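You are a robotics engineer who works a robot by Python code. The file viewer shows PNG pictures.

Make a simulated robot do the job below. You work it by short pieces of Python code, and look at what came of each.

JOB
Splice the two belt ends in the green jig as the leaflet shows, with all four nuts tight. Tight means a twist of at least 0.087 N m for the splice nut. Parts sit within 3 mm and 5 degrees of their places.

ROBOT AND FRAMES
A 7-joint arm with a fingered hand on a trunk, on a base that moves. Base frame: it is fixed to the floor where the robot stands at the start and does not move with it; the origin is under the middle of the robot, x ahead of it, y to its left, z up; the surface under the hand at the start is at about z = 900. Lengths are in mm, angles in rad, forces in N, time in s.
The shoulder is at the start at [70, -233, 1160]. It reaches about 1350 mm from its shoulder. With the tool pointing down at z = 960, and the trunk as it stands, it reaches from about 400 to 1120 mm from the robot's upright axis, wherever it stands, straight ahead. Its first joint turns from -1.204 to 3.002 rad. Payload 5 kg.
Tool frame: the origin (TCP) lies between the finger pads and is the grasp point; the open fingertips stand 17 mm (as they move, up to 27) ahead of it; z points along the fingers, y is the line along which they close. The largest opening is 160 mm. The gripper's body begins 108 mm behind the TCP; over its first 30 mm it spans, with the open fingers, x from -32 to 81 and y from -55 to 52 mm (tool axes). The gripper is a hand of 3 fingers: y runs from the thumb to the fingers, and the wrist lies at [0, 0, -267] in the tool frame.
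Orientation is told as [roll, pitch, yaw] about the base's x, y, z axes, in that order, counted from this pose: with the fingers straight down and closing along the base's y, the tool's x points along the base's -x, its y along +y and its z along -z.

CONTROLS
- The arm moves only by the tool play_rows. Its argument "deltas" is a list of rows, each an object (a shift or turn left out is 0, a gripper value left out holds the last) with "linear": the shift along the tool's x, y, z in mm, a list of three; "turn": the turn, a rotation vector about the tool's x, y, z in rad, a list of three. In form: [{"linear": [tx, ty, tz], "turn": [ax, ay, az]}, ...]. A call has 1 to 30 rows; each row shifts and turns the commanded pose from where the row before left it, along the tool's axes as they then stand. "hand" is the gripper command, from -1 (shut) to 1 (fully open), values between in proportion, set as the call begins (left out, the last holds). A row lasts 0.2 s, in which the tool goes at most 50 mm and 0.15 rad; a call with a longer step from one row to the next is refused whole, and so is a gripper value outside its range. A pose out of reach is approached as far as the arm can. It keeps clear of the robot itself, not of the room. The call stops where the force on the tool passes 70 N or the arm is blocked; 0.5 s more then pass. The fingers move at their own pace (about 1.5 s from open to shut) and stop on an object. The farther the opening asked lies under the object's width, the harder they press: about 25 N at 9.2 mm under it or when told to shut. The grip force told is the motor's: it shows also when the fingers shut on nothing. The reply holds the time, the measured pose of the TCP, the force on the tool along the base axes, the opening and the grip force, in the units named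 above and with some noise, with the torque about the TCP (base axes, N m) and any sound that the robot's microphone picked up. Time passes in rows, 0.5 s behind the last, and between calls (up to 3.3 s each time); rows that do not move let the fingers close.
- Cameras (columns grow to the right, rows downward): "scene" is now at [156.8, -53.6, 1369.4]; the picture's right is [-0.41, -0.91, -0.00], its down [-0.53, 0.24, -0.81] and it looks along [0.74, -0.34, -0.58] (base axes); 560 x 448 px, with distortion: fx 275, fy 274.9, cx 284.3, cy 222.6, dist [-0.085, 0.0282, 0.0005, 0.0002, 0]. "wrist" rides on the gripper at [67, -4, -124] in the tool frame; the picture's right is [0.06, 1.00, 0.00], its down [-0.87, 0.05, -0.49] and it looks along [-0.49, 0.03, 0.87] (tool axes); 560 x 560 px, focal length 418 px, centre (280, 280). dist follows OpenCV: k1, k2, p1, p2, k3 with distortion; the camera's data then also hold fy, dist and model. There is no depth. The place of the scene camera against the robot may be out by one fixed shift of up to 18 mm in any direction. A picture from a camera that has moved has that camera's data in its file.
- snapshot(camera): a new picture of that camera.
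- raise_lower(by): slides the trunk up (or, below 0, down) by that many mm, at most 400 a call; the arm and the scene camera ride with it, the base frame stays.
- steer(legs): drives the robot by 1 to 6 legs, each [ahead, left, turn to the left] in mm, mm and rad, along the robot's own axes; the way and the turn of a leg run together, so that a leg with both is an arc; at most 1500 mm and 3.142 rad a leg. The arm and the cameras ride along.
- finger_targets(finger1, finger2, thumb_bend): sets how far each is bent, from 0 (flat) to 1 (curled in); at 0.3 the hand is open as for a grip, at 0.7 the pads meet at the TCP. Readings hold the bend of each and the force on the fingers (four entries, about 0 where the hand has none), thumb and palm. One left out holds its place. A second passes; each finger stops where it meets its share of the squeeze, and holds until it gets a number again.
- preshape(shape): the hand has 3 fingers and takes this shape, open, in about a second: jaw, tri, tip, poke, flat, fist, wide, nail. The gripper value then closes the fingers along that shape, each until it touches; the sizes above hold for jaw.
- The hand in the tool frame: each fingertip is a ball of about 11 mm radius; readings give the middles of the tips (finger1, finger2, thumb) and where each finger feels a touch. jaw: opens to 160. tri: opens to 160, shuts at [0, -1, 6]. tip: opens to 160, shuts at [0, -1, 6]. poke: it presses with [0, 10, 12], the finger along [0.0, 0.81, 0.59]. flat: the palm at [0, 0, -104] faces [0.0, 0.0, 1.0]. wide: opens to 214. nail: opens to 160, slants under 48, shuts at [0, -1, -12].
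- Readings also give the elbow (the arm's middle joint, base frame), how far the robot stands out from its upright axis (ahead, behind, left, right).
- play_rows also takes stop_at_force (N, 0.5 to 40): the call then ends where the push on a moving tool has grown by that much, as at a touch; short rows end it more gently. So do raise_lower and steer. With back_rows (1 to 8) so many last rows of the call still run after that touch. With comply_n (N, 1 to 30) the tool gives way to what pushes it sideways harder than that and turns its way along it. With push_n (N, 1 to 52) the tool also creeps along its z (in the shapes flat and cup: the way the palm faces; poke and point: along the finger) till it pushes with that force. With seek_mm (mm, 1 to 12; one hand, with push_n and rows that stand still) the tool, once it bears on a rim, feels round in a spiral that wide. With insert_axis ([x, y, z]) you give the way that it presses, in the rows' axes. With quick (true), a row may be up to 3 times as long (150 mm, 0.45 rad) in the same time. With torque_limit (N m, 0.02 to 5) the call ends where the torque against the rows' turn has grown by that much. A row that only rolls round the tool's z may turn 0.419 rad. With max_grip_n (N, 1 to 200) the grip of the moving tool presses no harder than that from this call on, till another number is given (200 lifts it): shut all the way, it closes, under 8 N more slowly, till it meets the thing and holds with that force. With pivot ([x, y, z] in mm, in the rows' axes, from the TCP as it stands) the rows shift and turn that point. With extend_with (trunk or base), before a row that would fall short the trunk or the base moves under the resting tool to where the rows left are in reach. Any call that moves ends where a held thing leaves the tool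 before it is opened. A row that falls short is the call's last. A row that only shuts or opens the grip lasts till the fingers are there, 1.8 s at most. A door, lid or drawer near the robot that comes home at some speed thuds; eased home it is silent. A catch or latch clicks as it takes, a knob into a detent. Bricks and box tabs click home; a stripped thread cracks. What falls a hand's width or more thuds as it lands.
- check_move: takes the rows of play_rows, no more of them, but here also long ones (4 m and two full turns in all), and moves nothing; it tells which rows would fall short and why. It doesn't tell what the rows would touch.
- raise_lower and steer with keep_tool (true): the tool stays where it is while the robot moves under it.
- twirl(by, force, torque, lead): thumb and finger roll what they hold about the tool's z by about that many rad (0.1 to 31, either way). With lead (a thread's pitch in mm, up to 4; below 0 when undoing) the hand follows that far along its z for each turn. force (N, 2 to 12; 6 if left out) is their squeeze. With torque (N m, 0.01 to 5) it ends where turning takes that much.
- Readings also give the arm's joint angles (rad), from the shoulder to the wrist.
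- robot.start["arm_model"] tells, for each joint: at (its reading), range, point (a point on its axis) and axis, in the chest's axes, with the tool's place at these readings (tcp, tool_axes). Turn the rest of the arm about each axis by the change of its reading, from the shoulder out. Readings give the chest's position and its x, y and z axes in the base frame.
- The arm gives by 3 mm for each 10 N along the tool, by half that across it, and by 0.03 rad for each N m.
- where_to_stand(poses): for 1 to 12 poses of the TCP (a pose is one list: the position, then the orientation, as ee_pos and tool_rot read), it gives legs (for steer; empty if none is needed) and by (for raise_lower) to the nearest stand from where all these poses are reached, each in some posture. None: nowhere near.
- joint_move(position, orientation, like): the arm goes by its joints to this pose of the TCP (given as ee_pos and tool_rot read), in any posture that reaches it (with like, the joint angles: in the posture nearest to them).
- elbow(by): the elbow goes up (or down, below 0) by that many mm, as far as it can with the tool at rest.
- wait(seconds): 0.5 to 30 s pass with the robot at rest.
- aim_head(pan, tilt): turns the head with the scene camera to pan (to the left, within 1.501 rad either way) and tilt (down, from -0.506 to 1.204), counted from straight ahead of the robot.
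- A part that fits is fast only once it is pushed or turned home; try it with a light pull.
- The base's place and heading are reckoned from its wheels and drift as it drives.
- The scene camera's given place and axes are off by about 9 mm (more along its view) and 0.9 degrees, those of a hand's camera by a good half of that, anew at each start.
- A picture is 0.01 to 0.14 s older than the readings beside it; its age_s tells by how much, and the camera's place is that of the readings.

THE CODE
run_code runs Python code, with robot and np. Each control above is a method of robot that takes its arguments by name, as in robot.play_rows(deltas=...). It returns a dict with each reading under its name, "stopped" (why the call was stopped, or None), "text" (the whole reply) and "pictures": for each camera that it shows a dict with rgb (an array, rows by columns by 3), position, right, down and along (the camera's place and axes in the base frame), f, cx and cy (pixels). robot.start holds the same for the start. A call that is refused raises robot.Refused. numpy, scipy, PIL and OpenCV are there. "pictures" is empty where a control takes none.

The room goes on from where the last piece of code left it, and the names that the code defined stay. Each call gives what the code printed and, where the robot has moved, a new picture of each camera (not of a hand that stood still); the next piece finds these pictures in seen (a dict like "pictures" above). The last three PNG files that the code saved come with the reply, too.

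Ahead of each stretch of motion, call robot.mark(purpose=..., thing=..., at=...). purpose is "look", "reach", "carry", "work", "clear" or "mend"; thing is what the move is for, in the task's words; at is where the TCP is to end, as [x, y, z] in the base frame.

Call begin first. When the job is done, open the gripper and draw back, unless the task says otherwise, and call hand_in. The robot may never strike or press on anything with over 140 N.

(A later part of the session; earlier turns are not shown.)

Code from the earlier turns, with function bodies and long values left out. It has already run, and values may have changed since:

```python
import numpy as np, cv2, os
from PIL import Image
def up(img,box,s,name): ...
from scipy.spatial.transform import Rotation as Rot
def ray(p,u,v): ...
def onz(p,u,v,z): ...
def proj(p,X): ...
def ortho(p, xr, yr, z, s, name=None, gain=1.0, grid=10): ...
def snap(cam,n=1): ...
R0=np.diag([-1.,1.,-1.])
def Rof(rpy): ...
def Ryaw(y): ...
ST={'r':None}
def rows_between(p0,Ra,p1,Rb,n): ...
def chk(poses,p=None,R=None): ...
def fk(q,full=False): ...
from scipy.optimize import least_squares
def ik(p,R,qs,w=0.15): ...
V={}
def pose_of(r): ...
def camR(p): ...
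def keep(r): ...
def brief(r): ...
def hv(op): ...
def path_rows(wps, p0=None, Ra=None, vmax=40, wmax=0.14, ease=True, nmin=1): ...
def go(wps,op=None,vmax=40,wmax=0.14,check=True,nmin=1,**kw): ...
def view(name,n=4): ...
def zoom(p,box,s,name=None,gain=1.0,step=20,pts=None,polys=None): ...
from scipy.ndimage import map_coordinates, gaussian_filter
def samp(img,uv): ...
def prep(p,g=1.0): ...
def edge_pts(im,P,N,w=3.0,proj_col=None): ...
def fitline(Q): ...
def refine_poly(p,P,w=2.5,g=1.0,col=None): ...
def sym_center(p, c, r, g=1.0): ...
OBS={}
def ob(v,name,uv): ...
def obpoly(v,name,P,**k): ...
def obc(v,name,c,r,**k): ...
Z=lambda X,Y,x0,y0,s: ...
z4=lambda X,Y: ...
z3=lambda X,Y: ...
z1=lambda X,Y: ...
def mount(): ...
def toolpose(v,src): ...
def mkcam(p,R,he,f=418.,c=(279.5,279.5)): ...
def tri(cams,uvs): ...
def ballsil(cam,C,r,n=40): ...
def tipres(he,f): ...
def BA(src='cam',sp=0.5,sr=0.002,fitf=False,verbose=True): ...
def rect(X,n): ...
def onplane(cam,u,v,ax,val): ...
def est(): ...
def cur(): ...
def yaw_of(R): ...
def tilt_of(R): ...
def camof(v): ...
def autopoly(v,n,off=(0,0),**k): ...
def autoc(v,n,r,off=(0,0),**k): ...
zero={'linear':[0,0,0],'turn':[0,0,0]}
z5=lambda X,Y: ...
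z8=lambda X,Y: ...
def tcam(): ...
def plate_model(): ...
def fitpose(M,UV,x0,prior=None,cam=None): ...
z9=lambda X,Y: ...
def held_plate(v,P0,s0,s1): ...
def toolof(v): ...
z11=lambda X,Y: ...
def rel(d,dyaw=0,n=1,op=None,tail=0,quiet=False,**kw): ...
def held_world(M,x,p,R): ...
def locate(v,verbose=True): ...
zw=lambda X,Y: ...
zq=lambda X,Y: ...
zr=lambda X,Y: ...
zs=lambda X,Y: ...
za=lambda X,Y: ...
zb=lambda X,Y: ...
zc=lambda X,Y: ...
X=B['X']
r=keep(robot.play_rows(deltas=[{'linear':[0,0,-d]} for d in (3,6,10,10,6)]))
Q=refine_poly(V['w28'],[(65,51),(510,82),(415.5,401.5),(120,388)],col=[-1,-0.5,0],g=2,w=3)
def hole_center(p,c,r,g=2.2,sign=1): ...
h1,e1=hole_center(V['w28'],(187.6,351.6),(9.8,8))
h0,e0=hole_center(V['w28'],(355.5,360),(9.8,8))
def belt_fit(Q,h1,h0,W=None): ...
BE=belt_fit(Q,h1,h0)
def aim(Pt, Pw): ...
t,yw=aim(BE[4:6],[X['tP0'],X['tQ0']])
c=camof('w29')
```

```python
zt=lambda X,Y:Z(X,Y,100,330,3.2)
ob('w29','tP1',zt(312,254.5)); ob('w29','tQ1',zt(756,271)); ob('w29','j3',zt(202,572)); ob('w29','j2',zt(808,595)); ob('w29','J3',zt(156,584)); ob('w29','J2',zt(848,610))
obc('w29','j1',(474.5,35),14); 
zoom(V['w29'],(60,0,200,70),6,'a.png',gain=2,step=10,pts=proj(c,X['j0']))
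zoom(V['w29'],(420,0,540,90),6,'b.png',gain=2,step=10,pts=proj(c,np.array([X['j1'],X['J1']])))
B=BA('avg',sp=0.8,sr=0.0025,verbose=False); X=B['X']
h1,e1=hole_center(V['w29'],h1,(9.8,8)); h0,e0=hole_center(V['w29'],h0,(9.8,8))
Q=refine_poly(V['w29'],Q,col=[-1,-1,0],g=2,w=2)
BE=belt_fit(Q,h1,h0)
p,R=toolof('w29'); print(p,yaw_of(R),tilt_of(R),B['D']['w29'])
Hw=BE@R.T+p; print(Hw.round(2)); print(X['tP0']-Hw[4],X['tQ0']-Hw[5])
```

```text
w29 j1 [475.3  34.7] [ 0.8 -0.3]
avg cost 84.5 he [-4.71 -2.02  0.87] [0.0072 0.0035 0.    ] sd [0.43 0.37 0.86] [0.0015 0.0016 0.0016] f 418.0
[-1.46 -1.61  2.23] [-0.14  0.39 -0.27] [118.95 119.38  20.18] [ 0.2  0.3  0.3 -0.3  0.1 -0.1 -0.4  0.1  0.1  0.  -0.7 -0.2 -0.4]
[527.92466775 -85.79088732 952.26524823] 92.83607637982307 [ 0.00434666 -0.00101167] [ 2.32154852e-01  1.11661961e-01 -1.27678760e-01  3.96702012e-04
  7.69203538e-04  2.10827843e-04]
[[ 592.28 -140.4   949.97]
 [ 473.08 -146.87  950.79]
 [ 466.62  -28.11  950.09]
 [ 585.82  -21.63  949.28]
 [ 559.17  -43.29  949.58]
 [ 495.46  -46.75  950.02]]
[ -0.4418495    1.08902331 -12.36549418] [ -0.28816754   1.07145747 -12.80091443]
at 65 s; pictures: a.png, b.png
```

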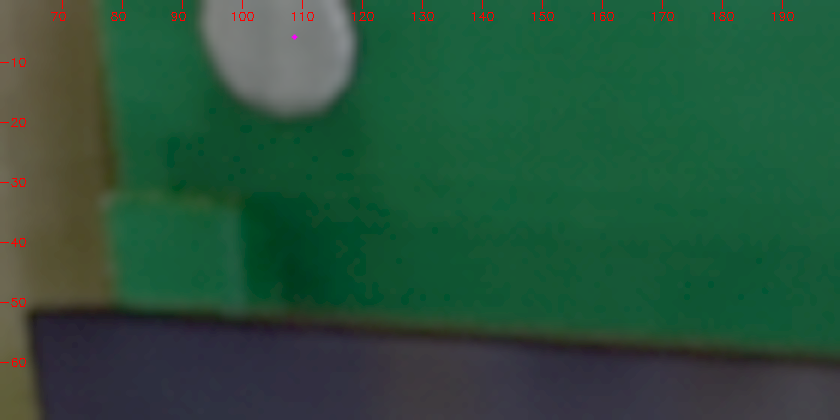

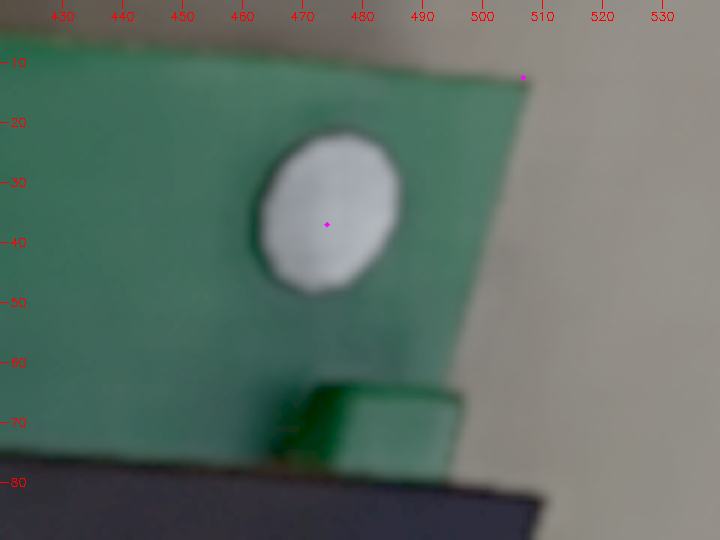

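```python
def track(v0,v1,names,r=9,g=1.6):
    a=prep(V[v0],g); b=prep(V[v1],g); c0=B['cams'][v0]; c1=camof(v1)
    yy,xx=np.mgrid[-r:r+1,-r:r+1]; m=xx**2+yy**2<=r*r; D=np.stack([xx[m],yy[m]],1).astype(float)
    out={}
    for n in names:
        P=B['X'][n]; u0=OBS[v0,n]
        W=np.array([onz(c0,*(u0+d),P[2]) for d in [(0,0),(1,0),(0,1)]]); U=proj(c1,W); A=np.stack([U[1]-U[0],U[2]-U[0]],1)
        def sub(im,c):
            x0=max(int(c[0])-r-18,0); y0=max(int(c[1])-r-18,0); return im[y0:y0+2*r+37,x0:x0+2*r+37],np.array([x0,y0])
        sa,oa=sub(a,u0); sb,ob_=sub(b,U[0])
        T=samp(sa,u0-oa+D); T=(T-T.mean(0))/T.std()
        def f(q,order=3):
            S=np.stack([map_coordinates(sb[...,c],(q-ob_+D@A.T).T[::-1],order=order,mode='nearest') for c in range(3)],-1); S=(S-S.mean(0))/S.std(); return (S-T).ravel()
        best=min(((np.sum(f(U[0]+(dx,dy),1)**2),dx,dy) for dx in range(-7,8) for dy in range(-7,8)))
        s=least_squares(f,U[0]+best[1:]); ob(v1,n,s.x); out[n]=(s.x-U[0]).round(1).tolist()+[round(float(np.sqrt(np.mean(s.fun**2))),2)]
    print('track',out)
ob('w29','J1',Z(530,81,420,0,6))
rel([-0.37,1.08,-3.2],0,n=1)
view('w30',10)
track('w29','w30',['tP1','tQ1','j2','j3'],r=7); track('w29','w30',['j1'],r=15);track('w29','w30',['J1'],r=8)
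p,R=locate('w30'); Hw=BE@R.T+p; print(X['tP0']-Hw[4],X['tQ0']-Hw[5])
```

```text
{'time': 65.5, 'stopped': None, 'ee_pos': [528.1, -86.4, 948.5], 'tool_rot': [0.006, -0.002, 1.622], 'force': [-0.2, 0.2, -3.0], 'ft_torque': [0.01, -0.01, 0.01], 'opening': 111.4, 'gripper_force': 25.3}
track {'tP1': [-1.3, -2.1, 0.08], 'tQ1': [-0.9, -1.9, 0.08], 'j2': [-0.7, -1.7, 0.1], 'j3': [-0.8, -1.5, 0.14]}
track {'j1': [-1.0, -3.8, 0.12]}
track {'J1': [-0.9, -4.0, 0.11]}
locate w30 [-0.49  0.82  0.34] [0.0003 0.0004 0.0005] res {'tP1': [0.1, 0.0], 'tQ1': [-0.1, -0.1], 'j2': [-0.2, 0.2], 'j3': [0.2, 0.0], 'j1': [-0.0, 0.9], 'J1': [0.0, -0.8]} 
 tool [528.05 -84.42 948.89] 92.88 [ 0.006 -0.002]
[-0.52534694 -0.30840063 -8.97994958] [-0.37538453 -0.27270117 -9.51978958]
at 66 s; pictures: scene, wrist
```

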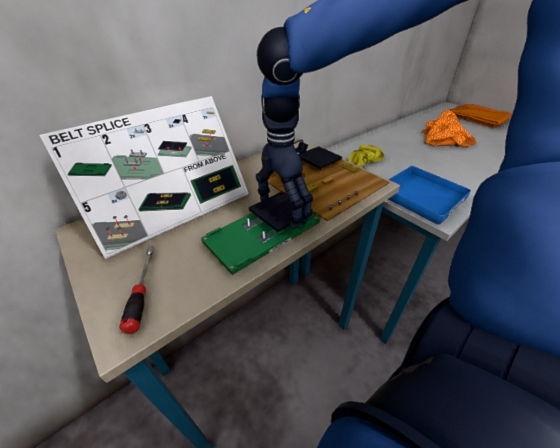

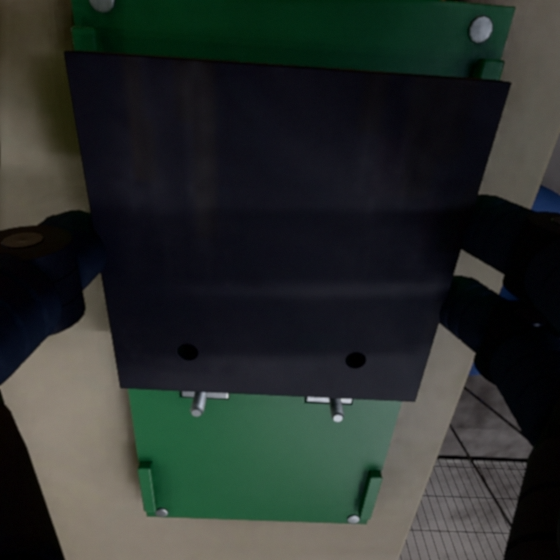

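```python
p,R=est()
rows=[{'linear':(R.T@np.array([-0.4,-0.25,-0.8])).tolist()}]+[{'linear':(R.T@np.array([0,0,-d])).tolist()} for d in (1,1.2,1.5,2,3,3)]
r=keep(robot.play_rows(deltas=rows,stop_at_force=4)); print(r['text'])
view('w31',6); zoom(V['w31'],(100,310,480,460),3.2,'a.png',gain=2,step=10)
```

```text
time: 67.4
ee_pos: [526.6, -85.7, 936.6]
tool_rot: [0.004, -0.002, 1.622]
force: [0.5, 0.3, -2.4]
ft_torque: [-0.01, -0.01, -0.02]
opening: 111.4
gripper_force: 24.8
shape: nail
bend: [0.42, 0.42, 0.42]
finger forces: [12.4, 11.6, 0.0, 0.0, 24.0, 0.1]
fingertips: [[15.4, 66.0, 6.0], [-14.8, 66.8, 6.0], [-0.1, -70.2, 5.0]]
touch: [[14.8, 57.4, 6.3], [-15.4, 57.8, 6.4], [-0.8, -62.0, 2.5]]
joint angles: [-0.431, 2.295, 0.33, 2.203, -1.005, 0.391, -0.593]
elbow: [204.0, -304.5, 1492.9]
joints allow a turn about the tool's z of: [3.665, -2.443]
trunk travel left (down, up): [-550.0, 390.0]
robot x, y, heading: [-61.3, 343.5, -0.001]
stands out: [681.0, 280.0, 280.0, 754.0]
chest position: [-55.0, 334.0, 1159.6]
chest axes: [[1.0, 0.0016, -0.0032], [-0.0016, 1.0, 0.005], [0.0032, -0.005, 1.0]]
head pan, tilt: [-0.681, 0.682]
at 67 s; pictures: scene, wrist, a.png
```

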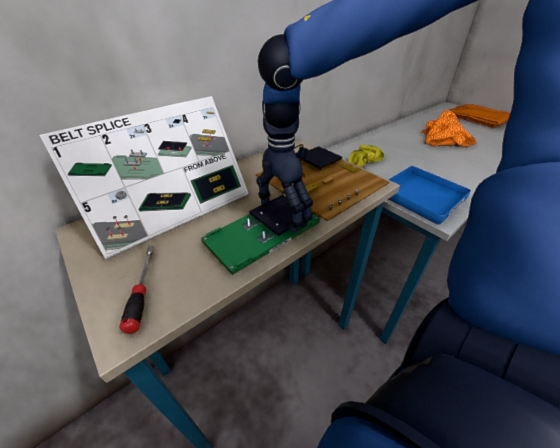

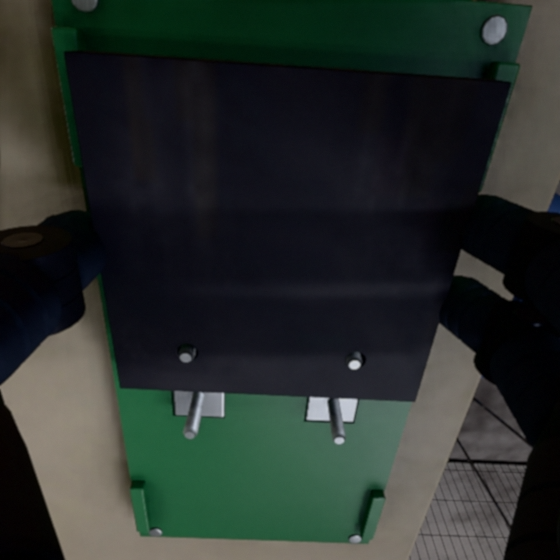

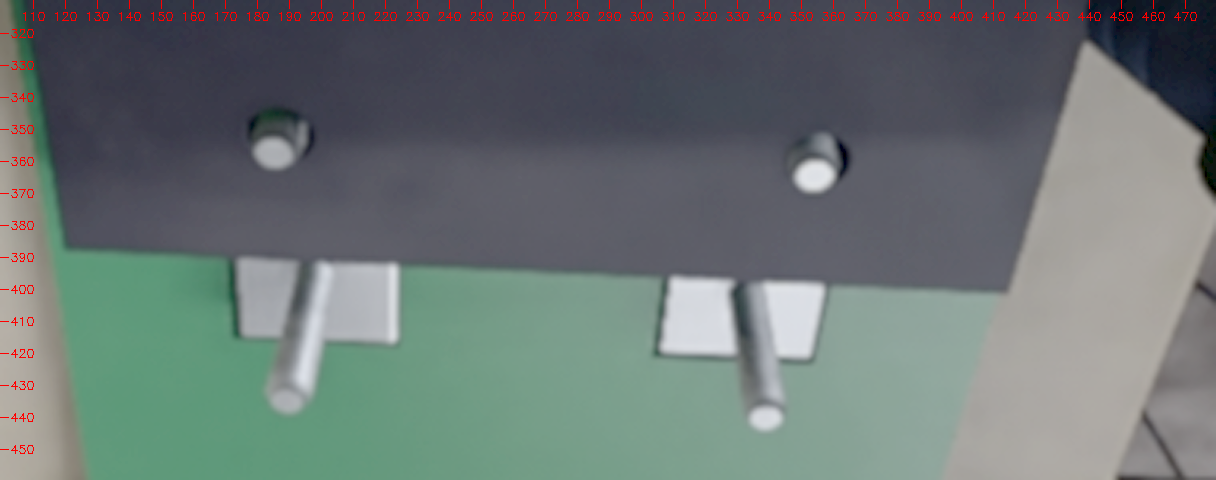

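```python
p,R=est()
rows=[{'linear':(R.T@np.array([0.1,0,-d])).tolist()} for d in (2,2,1.5,1.5,1.5,1.5,1.5)]
r=keep(robot.play_rows(deltas=rows,stop_at_force=4)); print(r['text'])
```

```text
time: 69.0
ee_pos: [528.4, -84.8, 931.6]
tool_rot: [0.005, -0.001, 1.618]
force: [-0.6, 0.8, -0.1]
ft_torque: [-0.04, 0.02, -0.1]
opening: 111.3
gripper_force: 25.1
shape: nail
bend: [0.42, 0.42, 0.42]
finger forces: [14.4, 12.3, 0.0, 0.1, 25.8, 0.0]
fingertips: [[15.4, 66.0, 6.0], [-14.8, 66.8, 6.0], [-0.1, -70.2, 5.0]]
touch: [[16.0, 58.8, 6.9], [-15.7, 57.3, 7.1], [-0.3, -62.0, 4.4]]
joint angles: [-0.443, 2.297, 0.33, 2.201, -1.0, 0.384, -0.59]
elbow: [212.7, -304.7, 1491.6]
joints allow a turn about the tool's z of: [3.491, -2.443]
trunk travel left (down, up): [-550.0, 390.0]
robot x, y, heading: [-61.3, 343.5, -0.001]
stands out: [682.0, 280.0, 280.0, 754.0]
chest position: [-55.2, 334.2, 1159.6]
chest axes: [[1.0, 0.0017, -0.003], [-0.0017, 1.0, 0.0048], [0.003, -0.0048, 1.0]]
head pan, tilt: [-0.681, 0.682]
stopped in row 5: the force on the tool changed by as much as was asked; the commanded pose now lies on the row's line, as far along as the tool got
at 69 s; pictures: scene, wrist
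```

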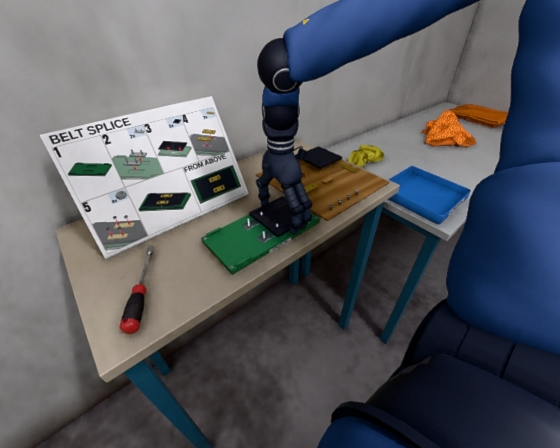

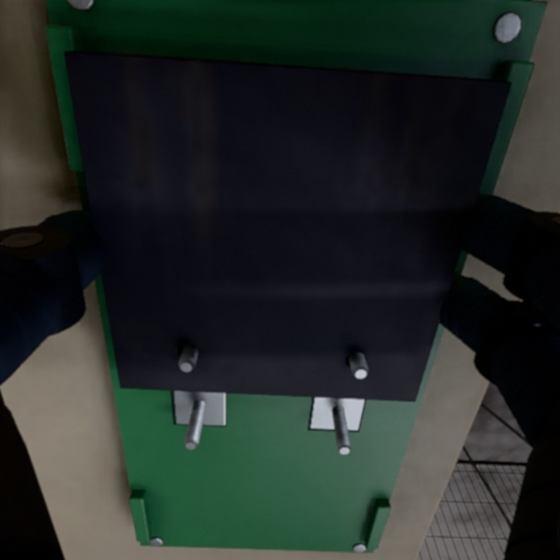

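```python
robot.mark(purpose='clear',thing='first belt end',at=[528,-85,985])
r=keep(robot.play_rows(deltas=[zero,zero,{'linear':[0,0,-4]},{'linear':[0,0,-14]},{'linear':[0,0,-22]},{'linear':[0,0,-14]}],hand=hv(132))); print(r['text'])
view('w32',10)
c=camof('w32')
zoom(V['w32'],(60,0,500,480),2.2,'a.png',gain=2,pts=proj(c,np.array([X[n] for n in ['tP1','tQ1','j0','j1','j2','j3','tP0','tQ0']])))
```

```text
time: 71.7
ee_pos: [527.2, -86.2, 985.2]
tool_rot: [0.005, -0.001, 1.621]
force: [0.9, 0.1, 0.6]
ft_torque: [-0.02, -0.01, 0.02]
opening: 133.8
gripper_force: 0.2
shape: nail
bend: [0.37, 0.37, 0.37]
finger forces: [0.1, 0.0, 0.0, 0.0, 0.0, 0.1]
fingertips: [[15.5, 77.5, 6.9], [-14.7, 76.8, 5.8], [0.4, -78.0, 5.4]]
joint angles: [-0.356, 2.316, 0.335, 2.185, -1.044, 0.478, -0.613]
elbow: [183.9, -298.0, 1515.2]
joints allow a turn about the tool's z of: [3.665, -2.443]
trunk travel left (down, up): [-550.0, 390.0]
robot x, y, heading: [-61.3, 343.5, -0.001]
stands out: [682.0, 280.0, 280.0, 746.0]
chest position: [-55.1, 334.2, 1159.6]
chest axes: [[1.0, 0.0016, -0.0031], [-0.0016, 1.0, 0.0049], [0.0031, -0.0049, 1.0]]
head pan, tilt: [-0.681, 0.682]
at 72 s; pictures: scene, wrist, a.png
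```

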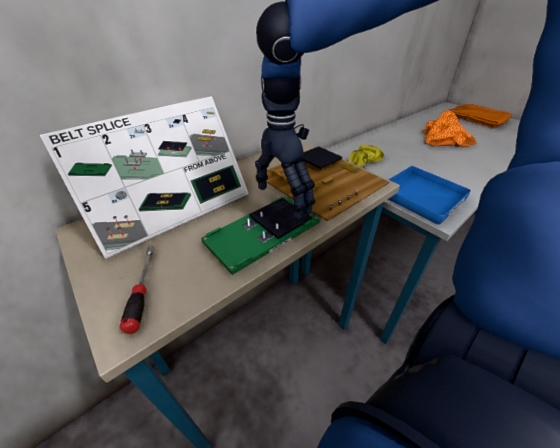

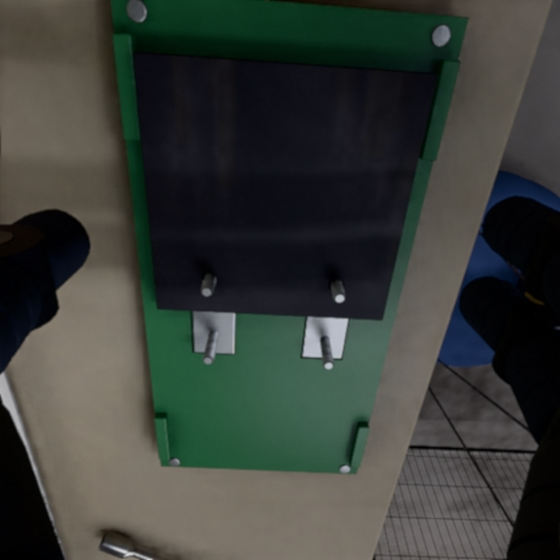

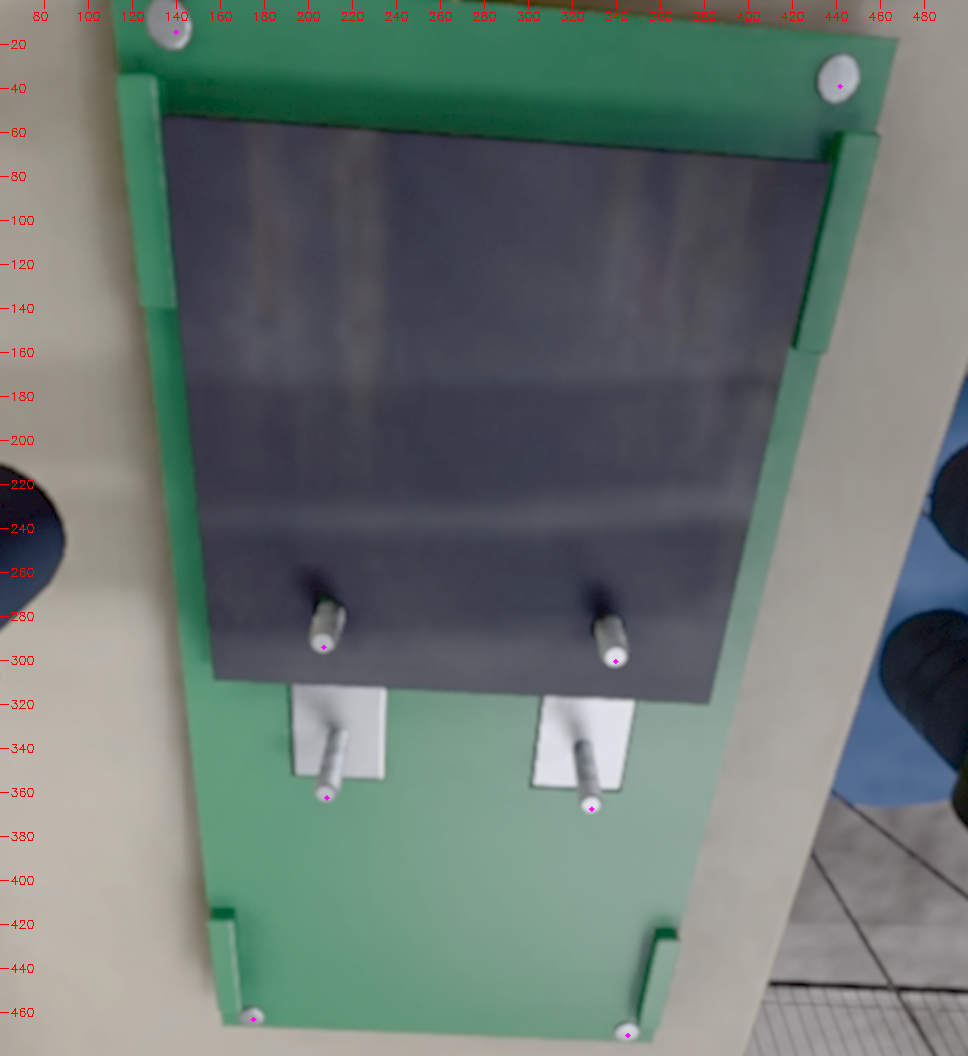

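```python
zu=lambda X,Y:Z(X,Y,60,0,2.2)
for n,q,rad in [('tP0',(323,643),4.5),('tQ0',(615,657),4.5),('tP1',(326,794),3.5),('tQ1',(591,805),3.5),('j1',(838,78),12),('j2',(627,1032),6)]: obc('w32',n,zu(*q),rad)
ob('w32','j0',zu(170,21)); ob('w32','j3',zu(252,1017)); ob('w32','J1',zu(898,38)); ob('w32','J3',zu(224,1025)); ob('w32','J2',zu(652,1042))
B=BA('avg',sp=0.8,sr=0.0025,verbose=False); X=B['X']
for n in ['tP0','tP1','tQ0','tQ1','J0','J1','J2','J3']: print(n,X[n].round(2))
Q=refine_poly(V['w32'],[zu(162,115),zu(829,163),zu(709,704),zu(214,680)],col=[0,-1,0],g=2,w=2)
def belt_world(v,Q):
    c=B['cams'][v]; M=np.array([[59.45,-59.7,0],[59.45,59.7,0],[-59.45,59.7,0],[-59.45,-59.7,0]])
    p,R=toolof(v)
    def f(x): return (proj(c,(M@Rot.from_rotvec(x[3:]).as_matrix().T+x[:3])@R.T+p)-Q).ravel()
    s=least_squares(f,[0,0,60,0,0,0]); x=s.x; P=(M@Rot.from_rotvec(x[3:]).as_matrix().T+x[:3])@R.T+p
    print(P.round(1),s.fun.round(1)); return P
PE=belt_world('w32',Q)
cF=np.array([(X['F2']+X['F3'])/2])[0]; d=X['F3']-X['F2']; d/=np.linalg.norm(d); cF=cF+59.5*np.array([d[1],-d[0],0]); print(cF,np.degrees(np.arctan2(d[1],d[0])),X['F2'],X['F3'])
rows=path_rows([([600,-230,1010],20),([700,-395,1010],-75),([714,-406,975],-88.3)])
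print(len(rows),robot.check_move(deltas=rows)['text'])
```

```text
w32 tP0 [206.2 291.9] [-0.3 -0.1]
w32 tQ0 [339.3 298.1] [ 0.1 -0.2]
w32 tP1 [207.6 360.4] [-0.3 -0.2]
w32 tQ1 [328.3 365.5] [-0.  -0.1]
w32 j1 [441.3  35.3] [0.7 0.1]
w32 j2 [344.9 468.9] [0.2 0. ]
avg cost 90.7 he [-4.72 -2.11  1.01] [0.0066 0.0038 0.0007] sd [0.42 0.36 0.86] [0.0014 0.0015 0.0016] f 418.0
tP0 [558.76 -42.34 937.25]
tP1 [ 5.5679e+02 -4.1000e-01  9.3725e+02]
tQ0 [495.26 -45.79 937.25]
tQ1 [493.32  -3.84 937.26]
J0 [ 602.76 -160.24  913.95]
J1 [ 462.96 -165.81  913.9 ]
J2 [449.87 113.25 913.97]
J3 [589.15 118.92 913.94]
[[ 591.5 -139.7  925.6]
 [ 472.3 -145.4  925.1]
 [ 466.6  -26.6  923.1]
 [ 585.9  -21.   923.7]] [-0.2 -0.3 -0.2  0.5  0.6 -0.1 -0.  -0.1]
[ 713.57342308 -406.64517163  927.74359898] 1.4980466276418807 [ 652.61936313 -348.71888729  927.74359898] [ 771.41648184 -345.61212816  927.74359898]
24 every row is in reach
fingertips at the last pose, as now bent (base frame): [[790.0, -388.0, 969.0], [790.0, -418.0, 969.0], [635.0, -407.0, 970.0]]
at 72 s; pictures: scene, wrist
```

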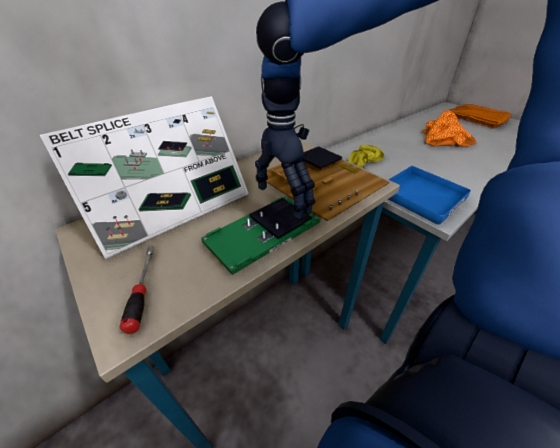

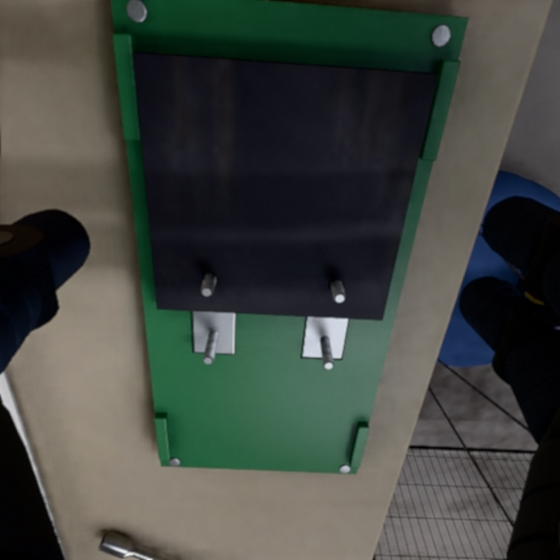

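```python
c=B['cams']['w32']
def circ(C,r,n=30): 
    a=np.linspace(0,2*np.pi,n,endpoint=False); return np.array(C)+np.stack([r*np.cos(a),r*np.sin(a),0*a],1)
zoom(V['w32'],(180,255,370,380),6,'a.png',gain=2.6,step=10)
a=zoom(V['w32'],(100,20,170,160),7,None,gain=2.6,step=10); b=zoom(V['w32'],(400,40,470,180),7,None,gain=2.6,step=10)
Image.fromarray(np.hstack([a,b])).save('b.png')
S3=snap('scene',10); zoom(S3,(225,185,335,260),10,'c.png',gain=2,step=10)
```

```text
at 72 s; pictures: a.png, b.png, c.png
```

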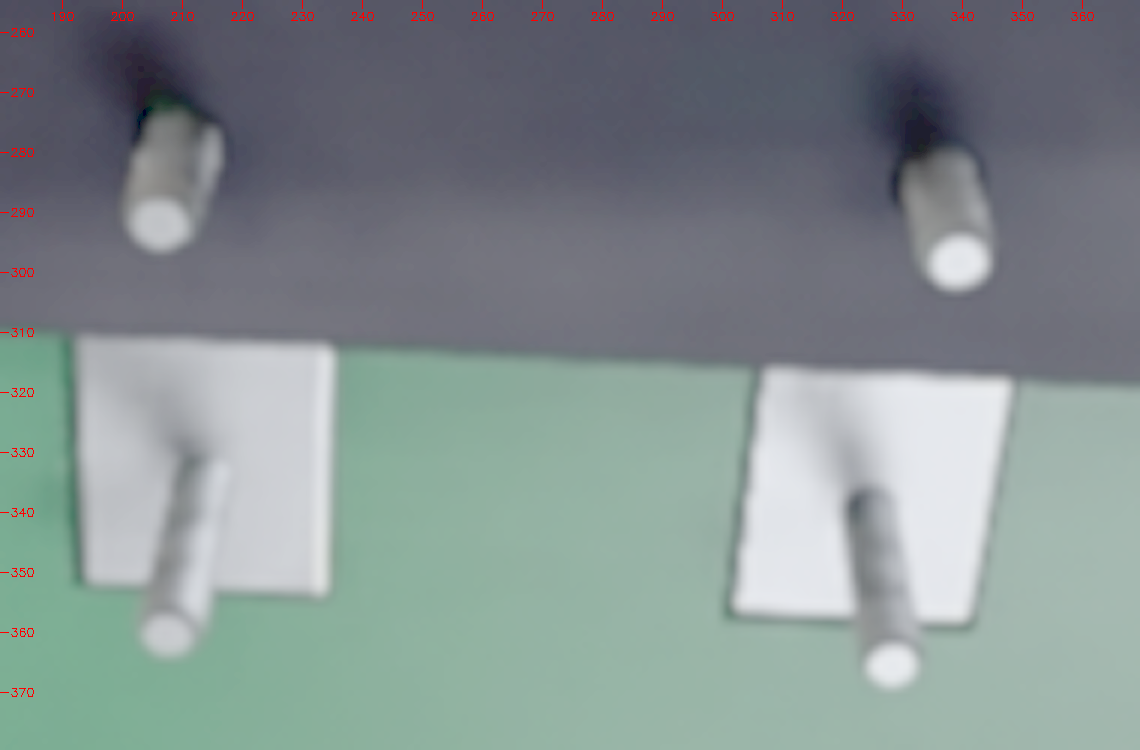

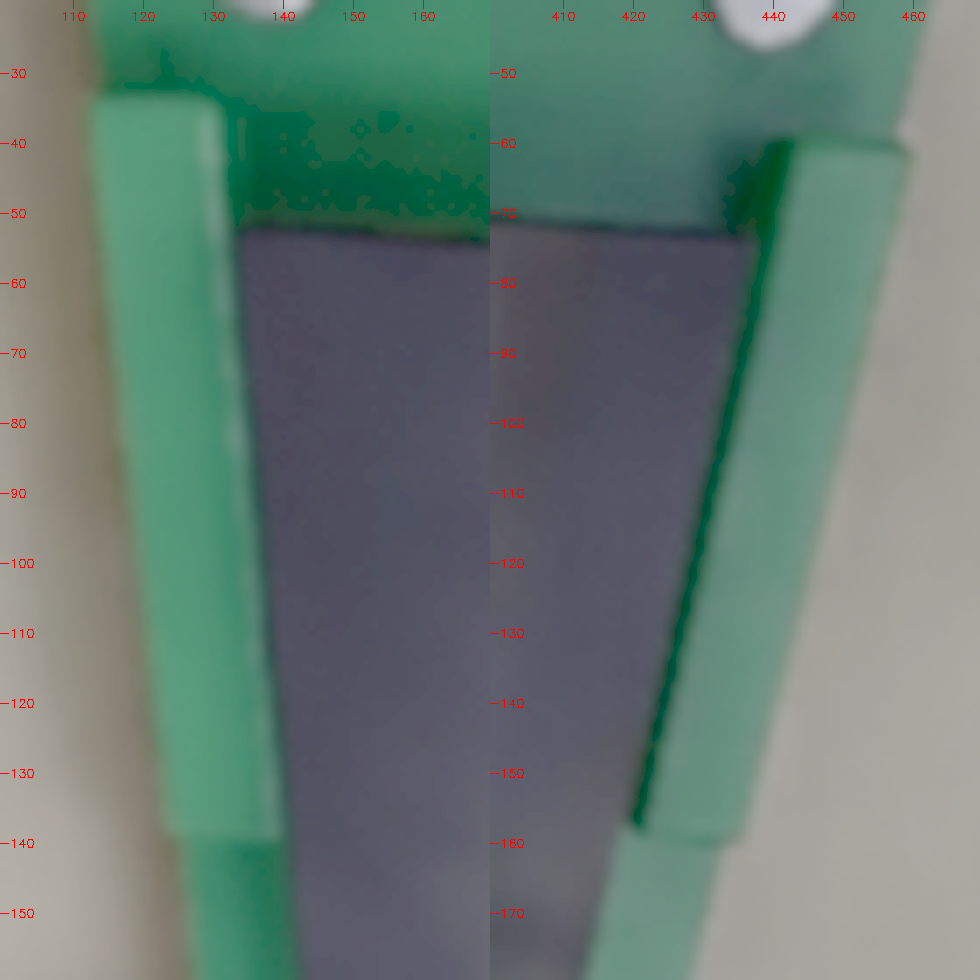

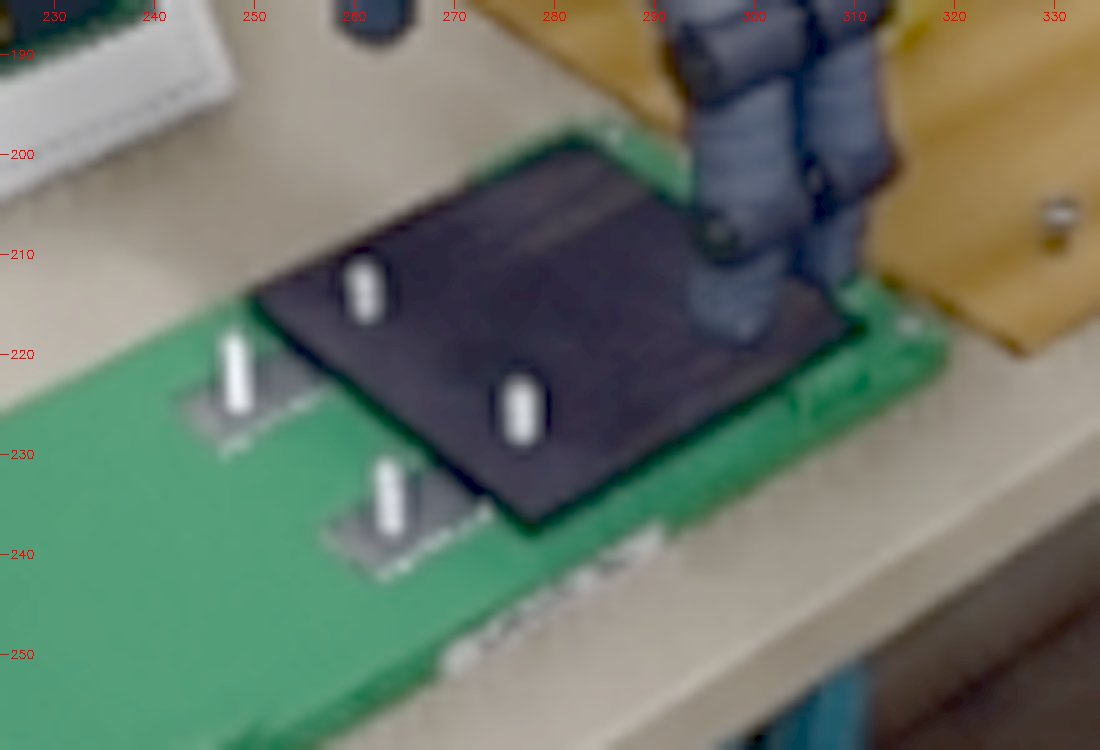

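```python
robot.mark(purpose='reach',thing='second belt end',at=[714,-407,932])
go([([600,-230,1005],20),([700,-392,1000],-75),([714,-406.5,972],-88.4)],op=132)
view('w33',10); print(ST['r']['fingertips'])
c=camof('w33')
zoom(V['w33'],(0,0,560,480),2,'a.png',gain=2,pts=proj(c,np.array([X[n] for n in ['F2','F3','Fh0','Fh1']])))
```

```text
{'time': 76.9, 'stopped': None, 'ee_pos': [713.1, -406.4, 974.5], 'tool_rot': [0.0, -0.004, -1.545], 'force': [0.3, -0.4, 0.4], 'ft_torque': [0.01, -0.01, 0.0], 'opening': 133.8, 'gripper_force': 0.0}
[[15.5, 77.5, 6.9], [-14.7, 76.8, 5.8], [0.4, -78.0, 5.4]]
at 77 s; pictures: scene, wrist, a.png
```

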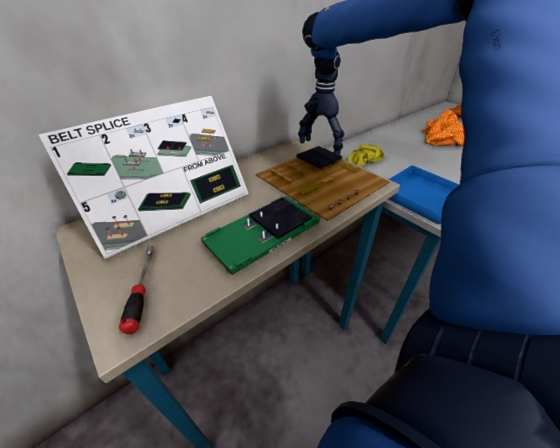

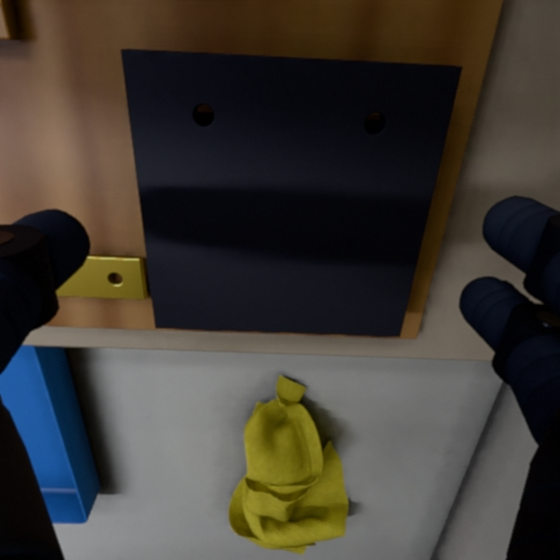

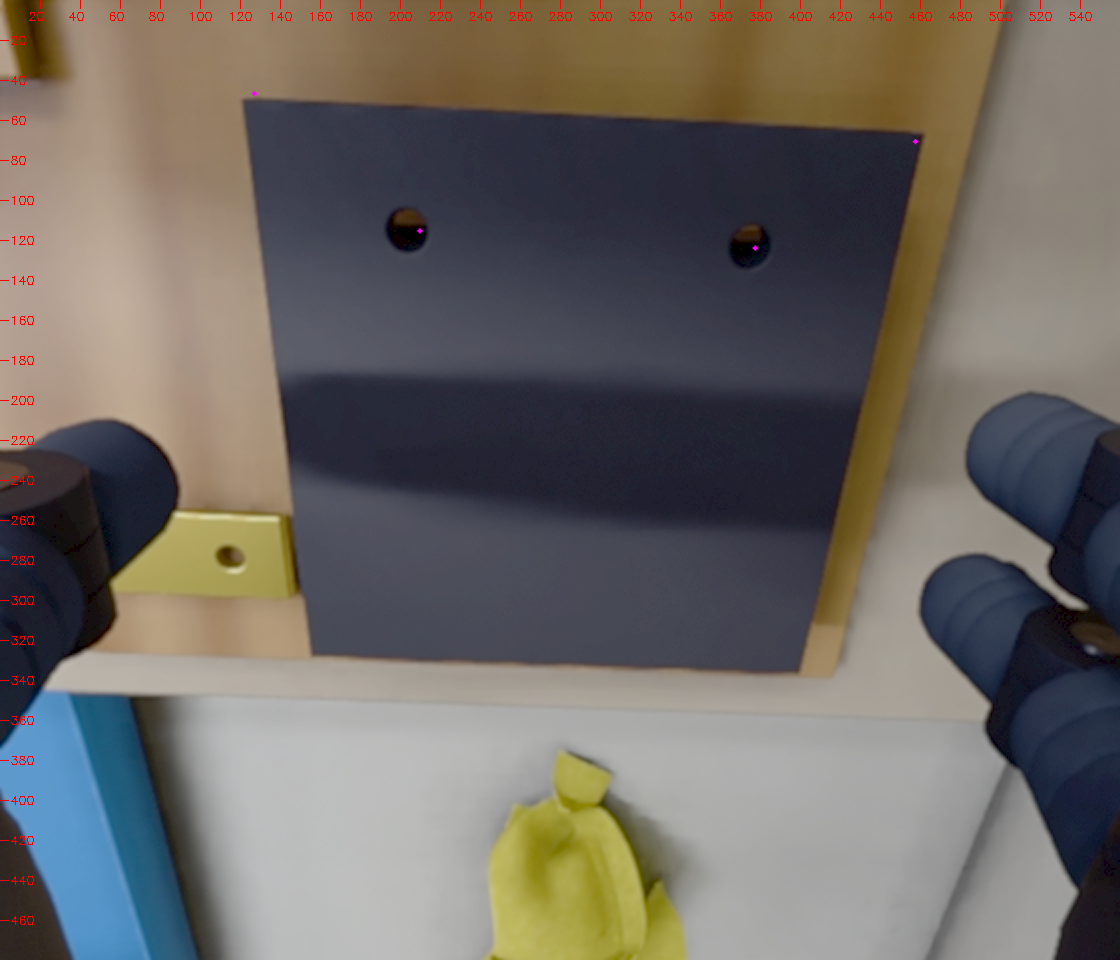

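```python
Q=refine_poly(V['w33'],[(121.5,49.5),(461,67),(399.5,335.5),(155.5,327.5)],col=[-1,-0.5,0],g=2,w=2)
B['cams']['w33']=camof('w33'); PF=belt_world('w33',Q)
p,R=toolof('w33'); c=B['cams']['w33']
P=np.array([onz(c,*q,930.3) for q in Q]); print(P.round(1),[np.linalg.norm(P[i]-P[i-1]).round(1) for i in range(4)])
cF=rect({'h%d'%i:P[i] for i in range(4)},'h'); print(p,yaw_of(R))
a=(P[0]+P[1]-P[2]-P[3]); yF=np.degrees(np.arctan2(-a[1],-a[0])); b=(P[1]+P[2]-P[0]-P[3]); yF2=np.degrees(np.arctan2(-b[0],b[1])); print(yF,yF2)
```

```text
[[ 651.8 -349.4  931.9]
 [ 771.1 -344.   931.8]
 [ 776.5 -462.8  931.5]
 [ 657.2 -468.2  931.5]] [ 0.2  0.3  0.2 -0.3 -0.3 -0.  -0.2  0. ]
[[ 651.2 -349.4  930.3]
 [ 771.6 -344.1  930.3]
 [ 777.1 -463.6  930.3]
 [ 656.9 -469.1  930.3]] [np.float64(119.8), np.float64(120.5), np.float64(119.6), np.float64(120.3)]
h [ 714.22 -406.56  930.3 ] L 119.7 W 120.4 yaw -87.33
[ 712.88545997 -405.78463931  974.70790109] -88.56554028351471
-87.32629510569494 -87.43619119082065
at 77 s; pictures: none, as the robot has not moved
```

```python
tgt=cF-R@np.array([0,-1.2,0]); tgt[2]=932.8
rel(tgt-p,-87.4-yaw_of(R),n=4,stop_at_force=6)
r=keep(robot.play_rows(deltas=[zero]*2,hand=-1,max_grip_n=25)); brief(r); print(r.get('touch'),r['finger forces'])
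robot.mark(purpose='carry',thing='second belt end',at=[523,38,931])
r=keep(robot.play_rows(deltas=[{'linear':[0,0,-d]} for d in (3,6,10,10,6)])); brief(r); print(r.get('touch'),r['finger forces'])
view('w34',10)
```

```text
{'time': 79.1, 'stopped': None, 'ee_pos': [716.9, -406.2, 931.4], 'tool_rot': [0.002, 0.003, -1.526], 'force': [-0.4, 0.9, -0.3], 'ft_torque': [-0.01, 0.0, 0.0], 'opening': 133.8, 'gripper_force': 0.1}
{'time': 81.1, 'stopped': None, 'ee_pos': [715.6, -405.4, 930.9], 'tool_rot': [0.0, 0.003, -1.526], 'force': [-0.5, -0.6, 0.4], 'ft_torque': [0.02, -0.02, -0.01], 'opening': 110.6, 'gripper_force': 24.5}
[[15.2, 57.7, 6.3], [-14.6, 57.1, 6.1], [-0.7, -62.8, 3.1]] [12.1, 12.4, 0.0, 0.0, 25.1, 0.0]
{'time': 82.5, 'stopped': None, 'ee_pos': [716.2, -406.0, 964.5], 'tool_rot': [0.001, 0.0, -1.525], 'force': [0.3, 0.6, -2.1], 'ft_torque': [0.01, -0.01, 0.02], 'opening': 110.1, 'gripper_force': 25.5}
[[15.2, 57.4, 5.7], [-15.6, 57.2, 6.3], [-0.2, -62.8, 3.3]] [12.7, 13.2, 0.0, 0.0, 25.9, 0.1]
at 82 s; pictures: scene, wrist
```

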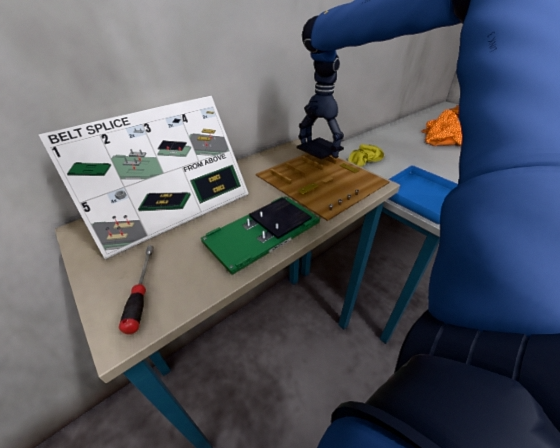

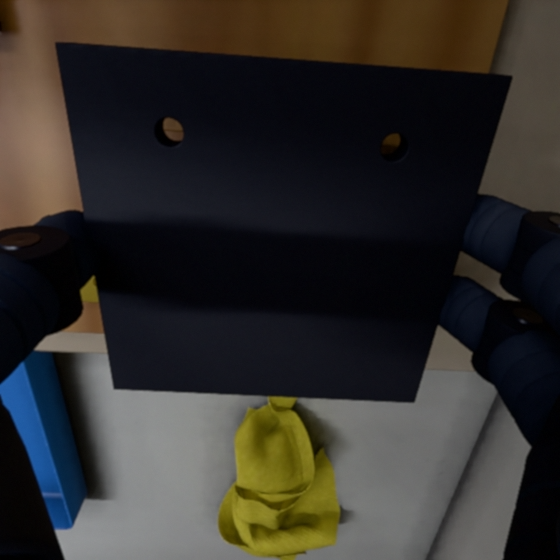

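```python
Q=refine_poly(V['w34'],[(55.5,42),(511.5,76),(415,402),(113.5,388.5)],col=[-1,-1,0],g=2,w=2.5)
def hole_center(p,c,r,g=2.2,sign=None):
    im=prep(p,g); c=np.array(c,float)
    for it in range(3):
        a=np.linspace(0,2*np.pi,48,endpoint=False); N=np.stack([np.cos(a),np.sin(a)],1)
        Qe,gm=edge_pts(im,c+N*np.array(r),N,2.0,None if sign is None else [sign]*3)
        e=cv2.fitEllipse(Qe.astype(np.float32)); c=np.array(e[0])
    return c,e
h1,e1=hole_center(V['w34'],(168.5,131.5),(15,15)); h0,e0=hole_center(V['w34'],(394,146.5),(14,14.5)); print(e1,e0)
def belt_fit(Q,h1,h0,side=-1):
    ct=tcam()
    def M(s): 
        L,Wd,hx,hs=s; return np.array([[L/2,-Wd/2,0],[L/2,Wd/2,0],[-L/2,Wd/2,0],[-L/2,-Wd/2,0],[side*(L/2-hx),-hs/2,0],[side*(L/2-hx),hs/2,0]])
    UV=np.vstack([Q,h1,h0])
    def f(x):
        P=M(x[6:])@Rot.from_rotvec(x[3:6]).as_matrix().T+x[:3]; return np.r_[(proj(ct,P)-UV).ravel()/0.4,(x[7]-120)/0.1]
    s=least_squares(f,[0,0,3,0,0,0,119,120,21,64],x_scale=[1,1,1,.01,.01,.01,1,1,1,1]); x=s.x
    print(x[:3].round(2),np.degrees(x[3:6]).round(2),x[6:].round(2),(f(x)*.4).round(1))
    return M(x[6:])@Rot.from_rotvec(x[3:6]).as_matrix().T+x[:3]
BF=belt_fit(Q,h1,h0,1); print(BF.round(2))
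def ell(e): return cv2.ellipse2Poly((int(e[0][0]*100),int(e[0][1]*100)),(int(e[1][0]*50),int(e[1][1]*50)),int(e[2]),0,360,10)/100
zoom(V['w34'],(130,90,430,190),4,'a.png',gain=2.2,polys=[ell(e1),ell(e0)])
t,yw=aim(BF[4:6],[X['tP1'],X['tQ1']]); print(t,yw)
rows=path_rows([([690,-380,985],-70),([530,-150,990],30),([t[0],t[1]-8,975],90),([t[0],t[1],952],yw)],vmax=35,wmax=0.13)
print(len(rows),robot.check_move(deltas=rows)['text'])
```

```text
((168.77801513671875, 131.4927520751953), (27.34300994873047, 29.739126205444336), 133.5003662109375) ((393.4711608886719, 147.00119018554688), (25.683753967285156, 28.520671844482422), 36.87855529785156)
[-0.08 -2.82  0.93] [ 0.02 -0.03  0.02] [119.24 120.    20.42  64.25] [ 0.1  0.2  0.1 -0.2 -0.2  0.  -0.2 -0.1  0.1  0.2  0.1 -0.2  0. ]
[[ 59.56 -62.8    0.94]
 [ 59.52  57.2    0.98]
 [-59.72  57.16   0.92]
 [-59.67 -62.84   0.89]
 [ 39.14 -34.93   0.94]
 [ 39.11  29.32   0.96]]
[520.13079985  36.78895199 938.20605651] 93.11470880240745
26 every row is in reach
fingertips at the last pose, as now bent (base frame): [[455.0, 18.0, 945.0], [453.0, 48.0, 946.0], [591.0, 40.0, 948.0]]
at 82 s; pictures: scene, wrist, a.png
```

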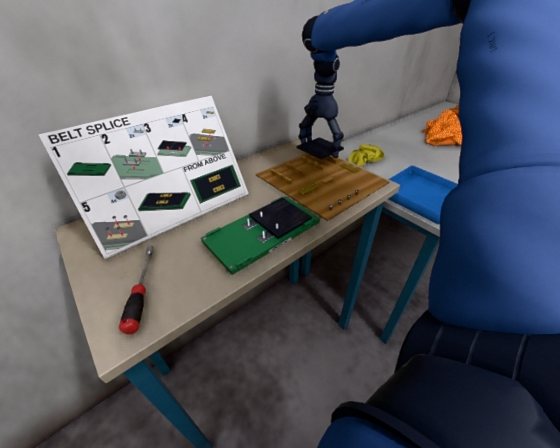

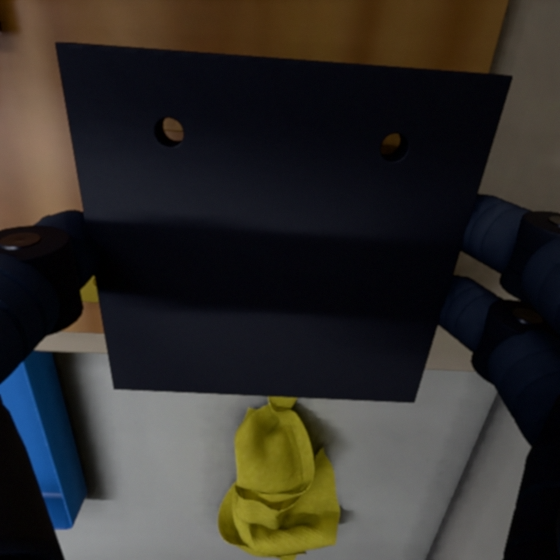

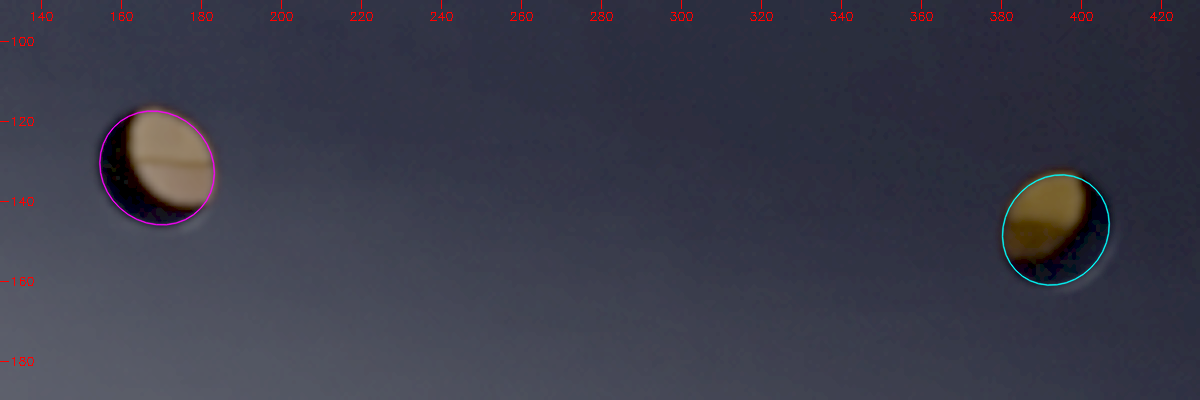

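```python
r=keep(robot.play_rows(deltas=rows)); brief(r)
view('w35',10)
c=camof('w35')
zoom(V['w35'],(100,0,470,200),3.3,'a.png',gain=2.2,step=10,pts=proj(c,np.array([X[n] for n in ['tP1','tQ1','tP0','tQ0']])))
```

```text
{'time': 88.1, 'stopped': None, 'ee_pos': [516.9, 35.7, 953.4], 'tool_rot': [-0.002, -0.001, 1.628], 'force': [0.0, -1.2, -1.6], 'ft_torque': [0.03, -0.01, 0.01], 'opening': 110.0, 'gripper_force': 25.0}
at 88 s; pictures: scene, wrist, a.png
```

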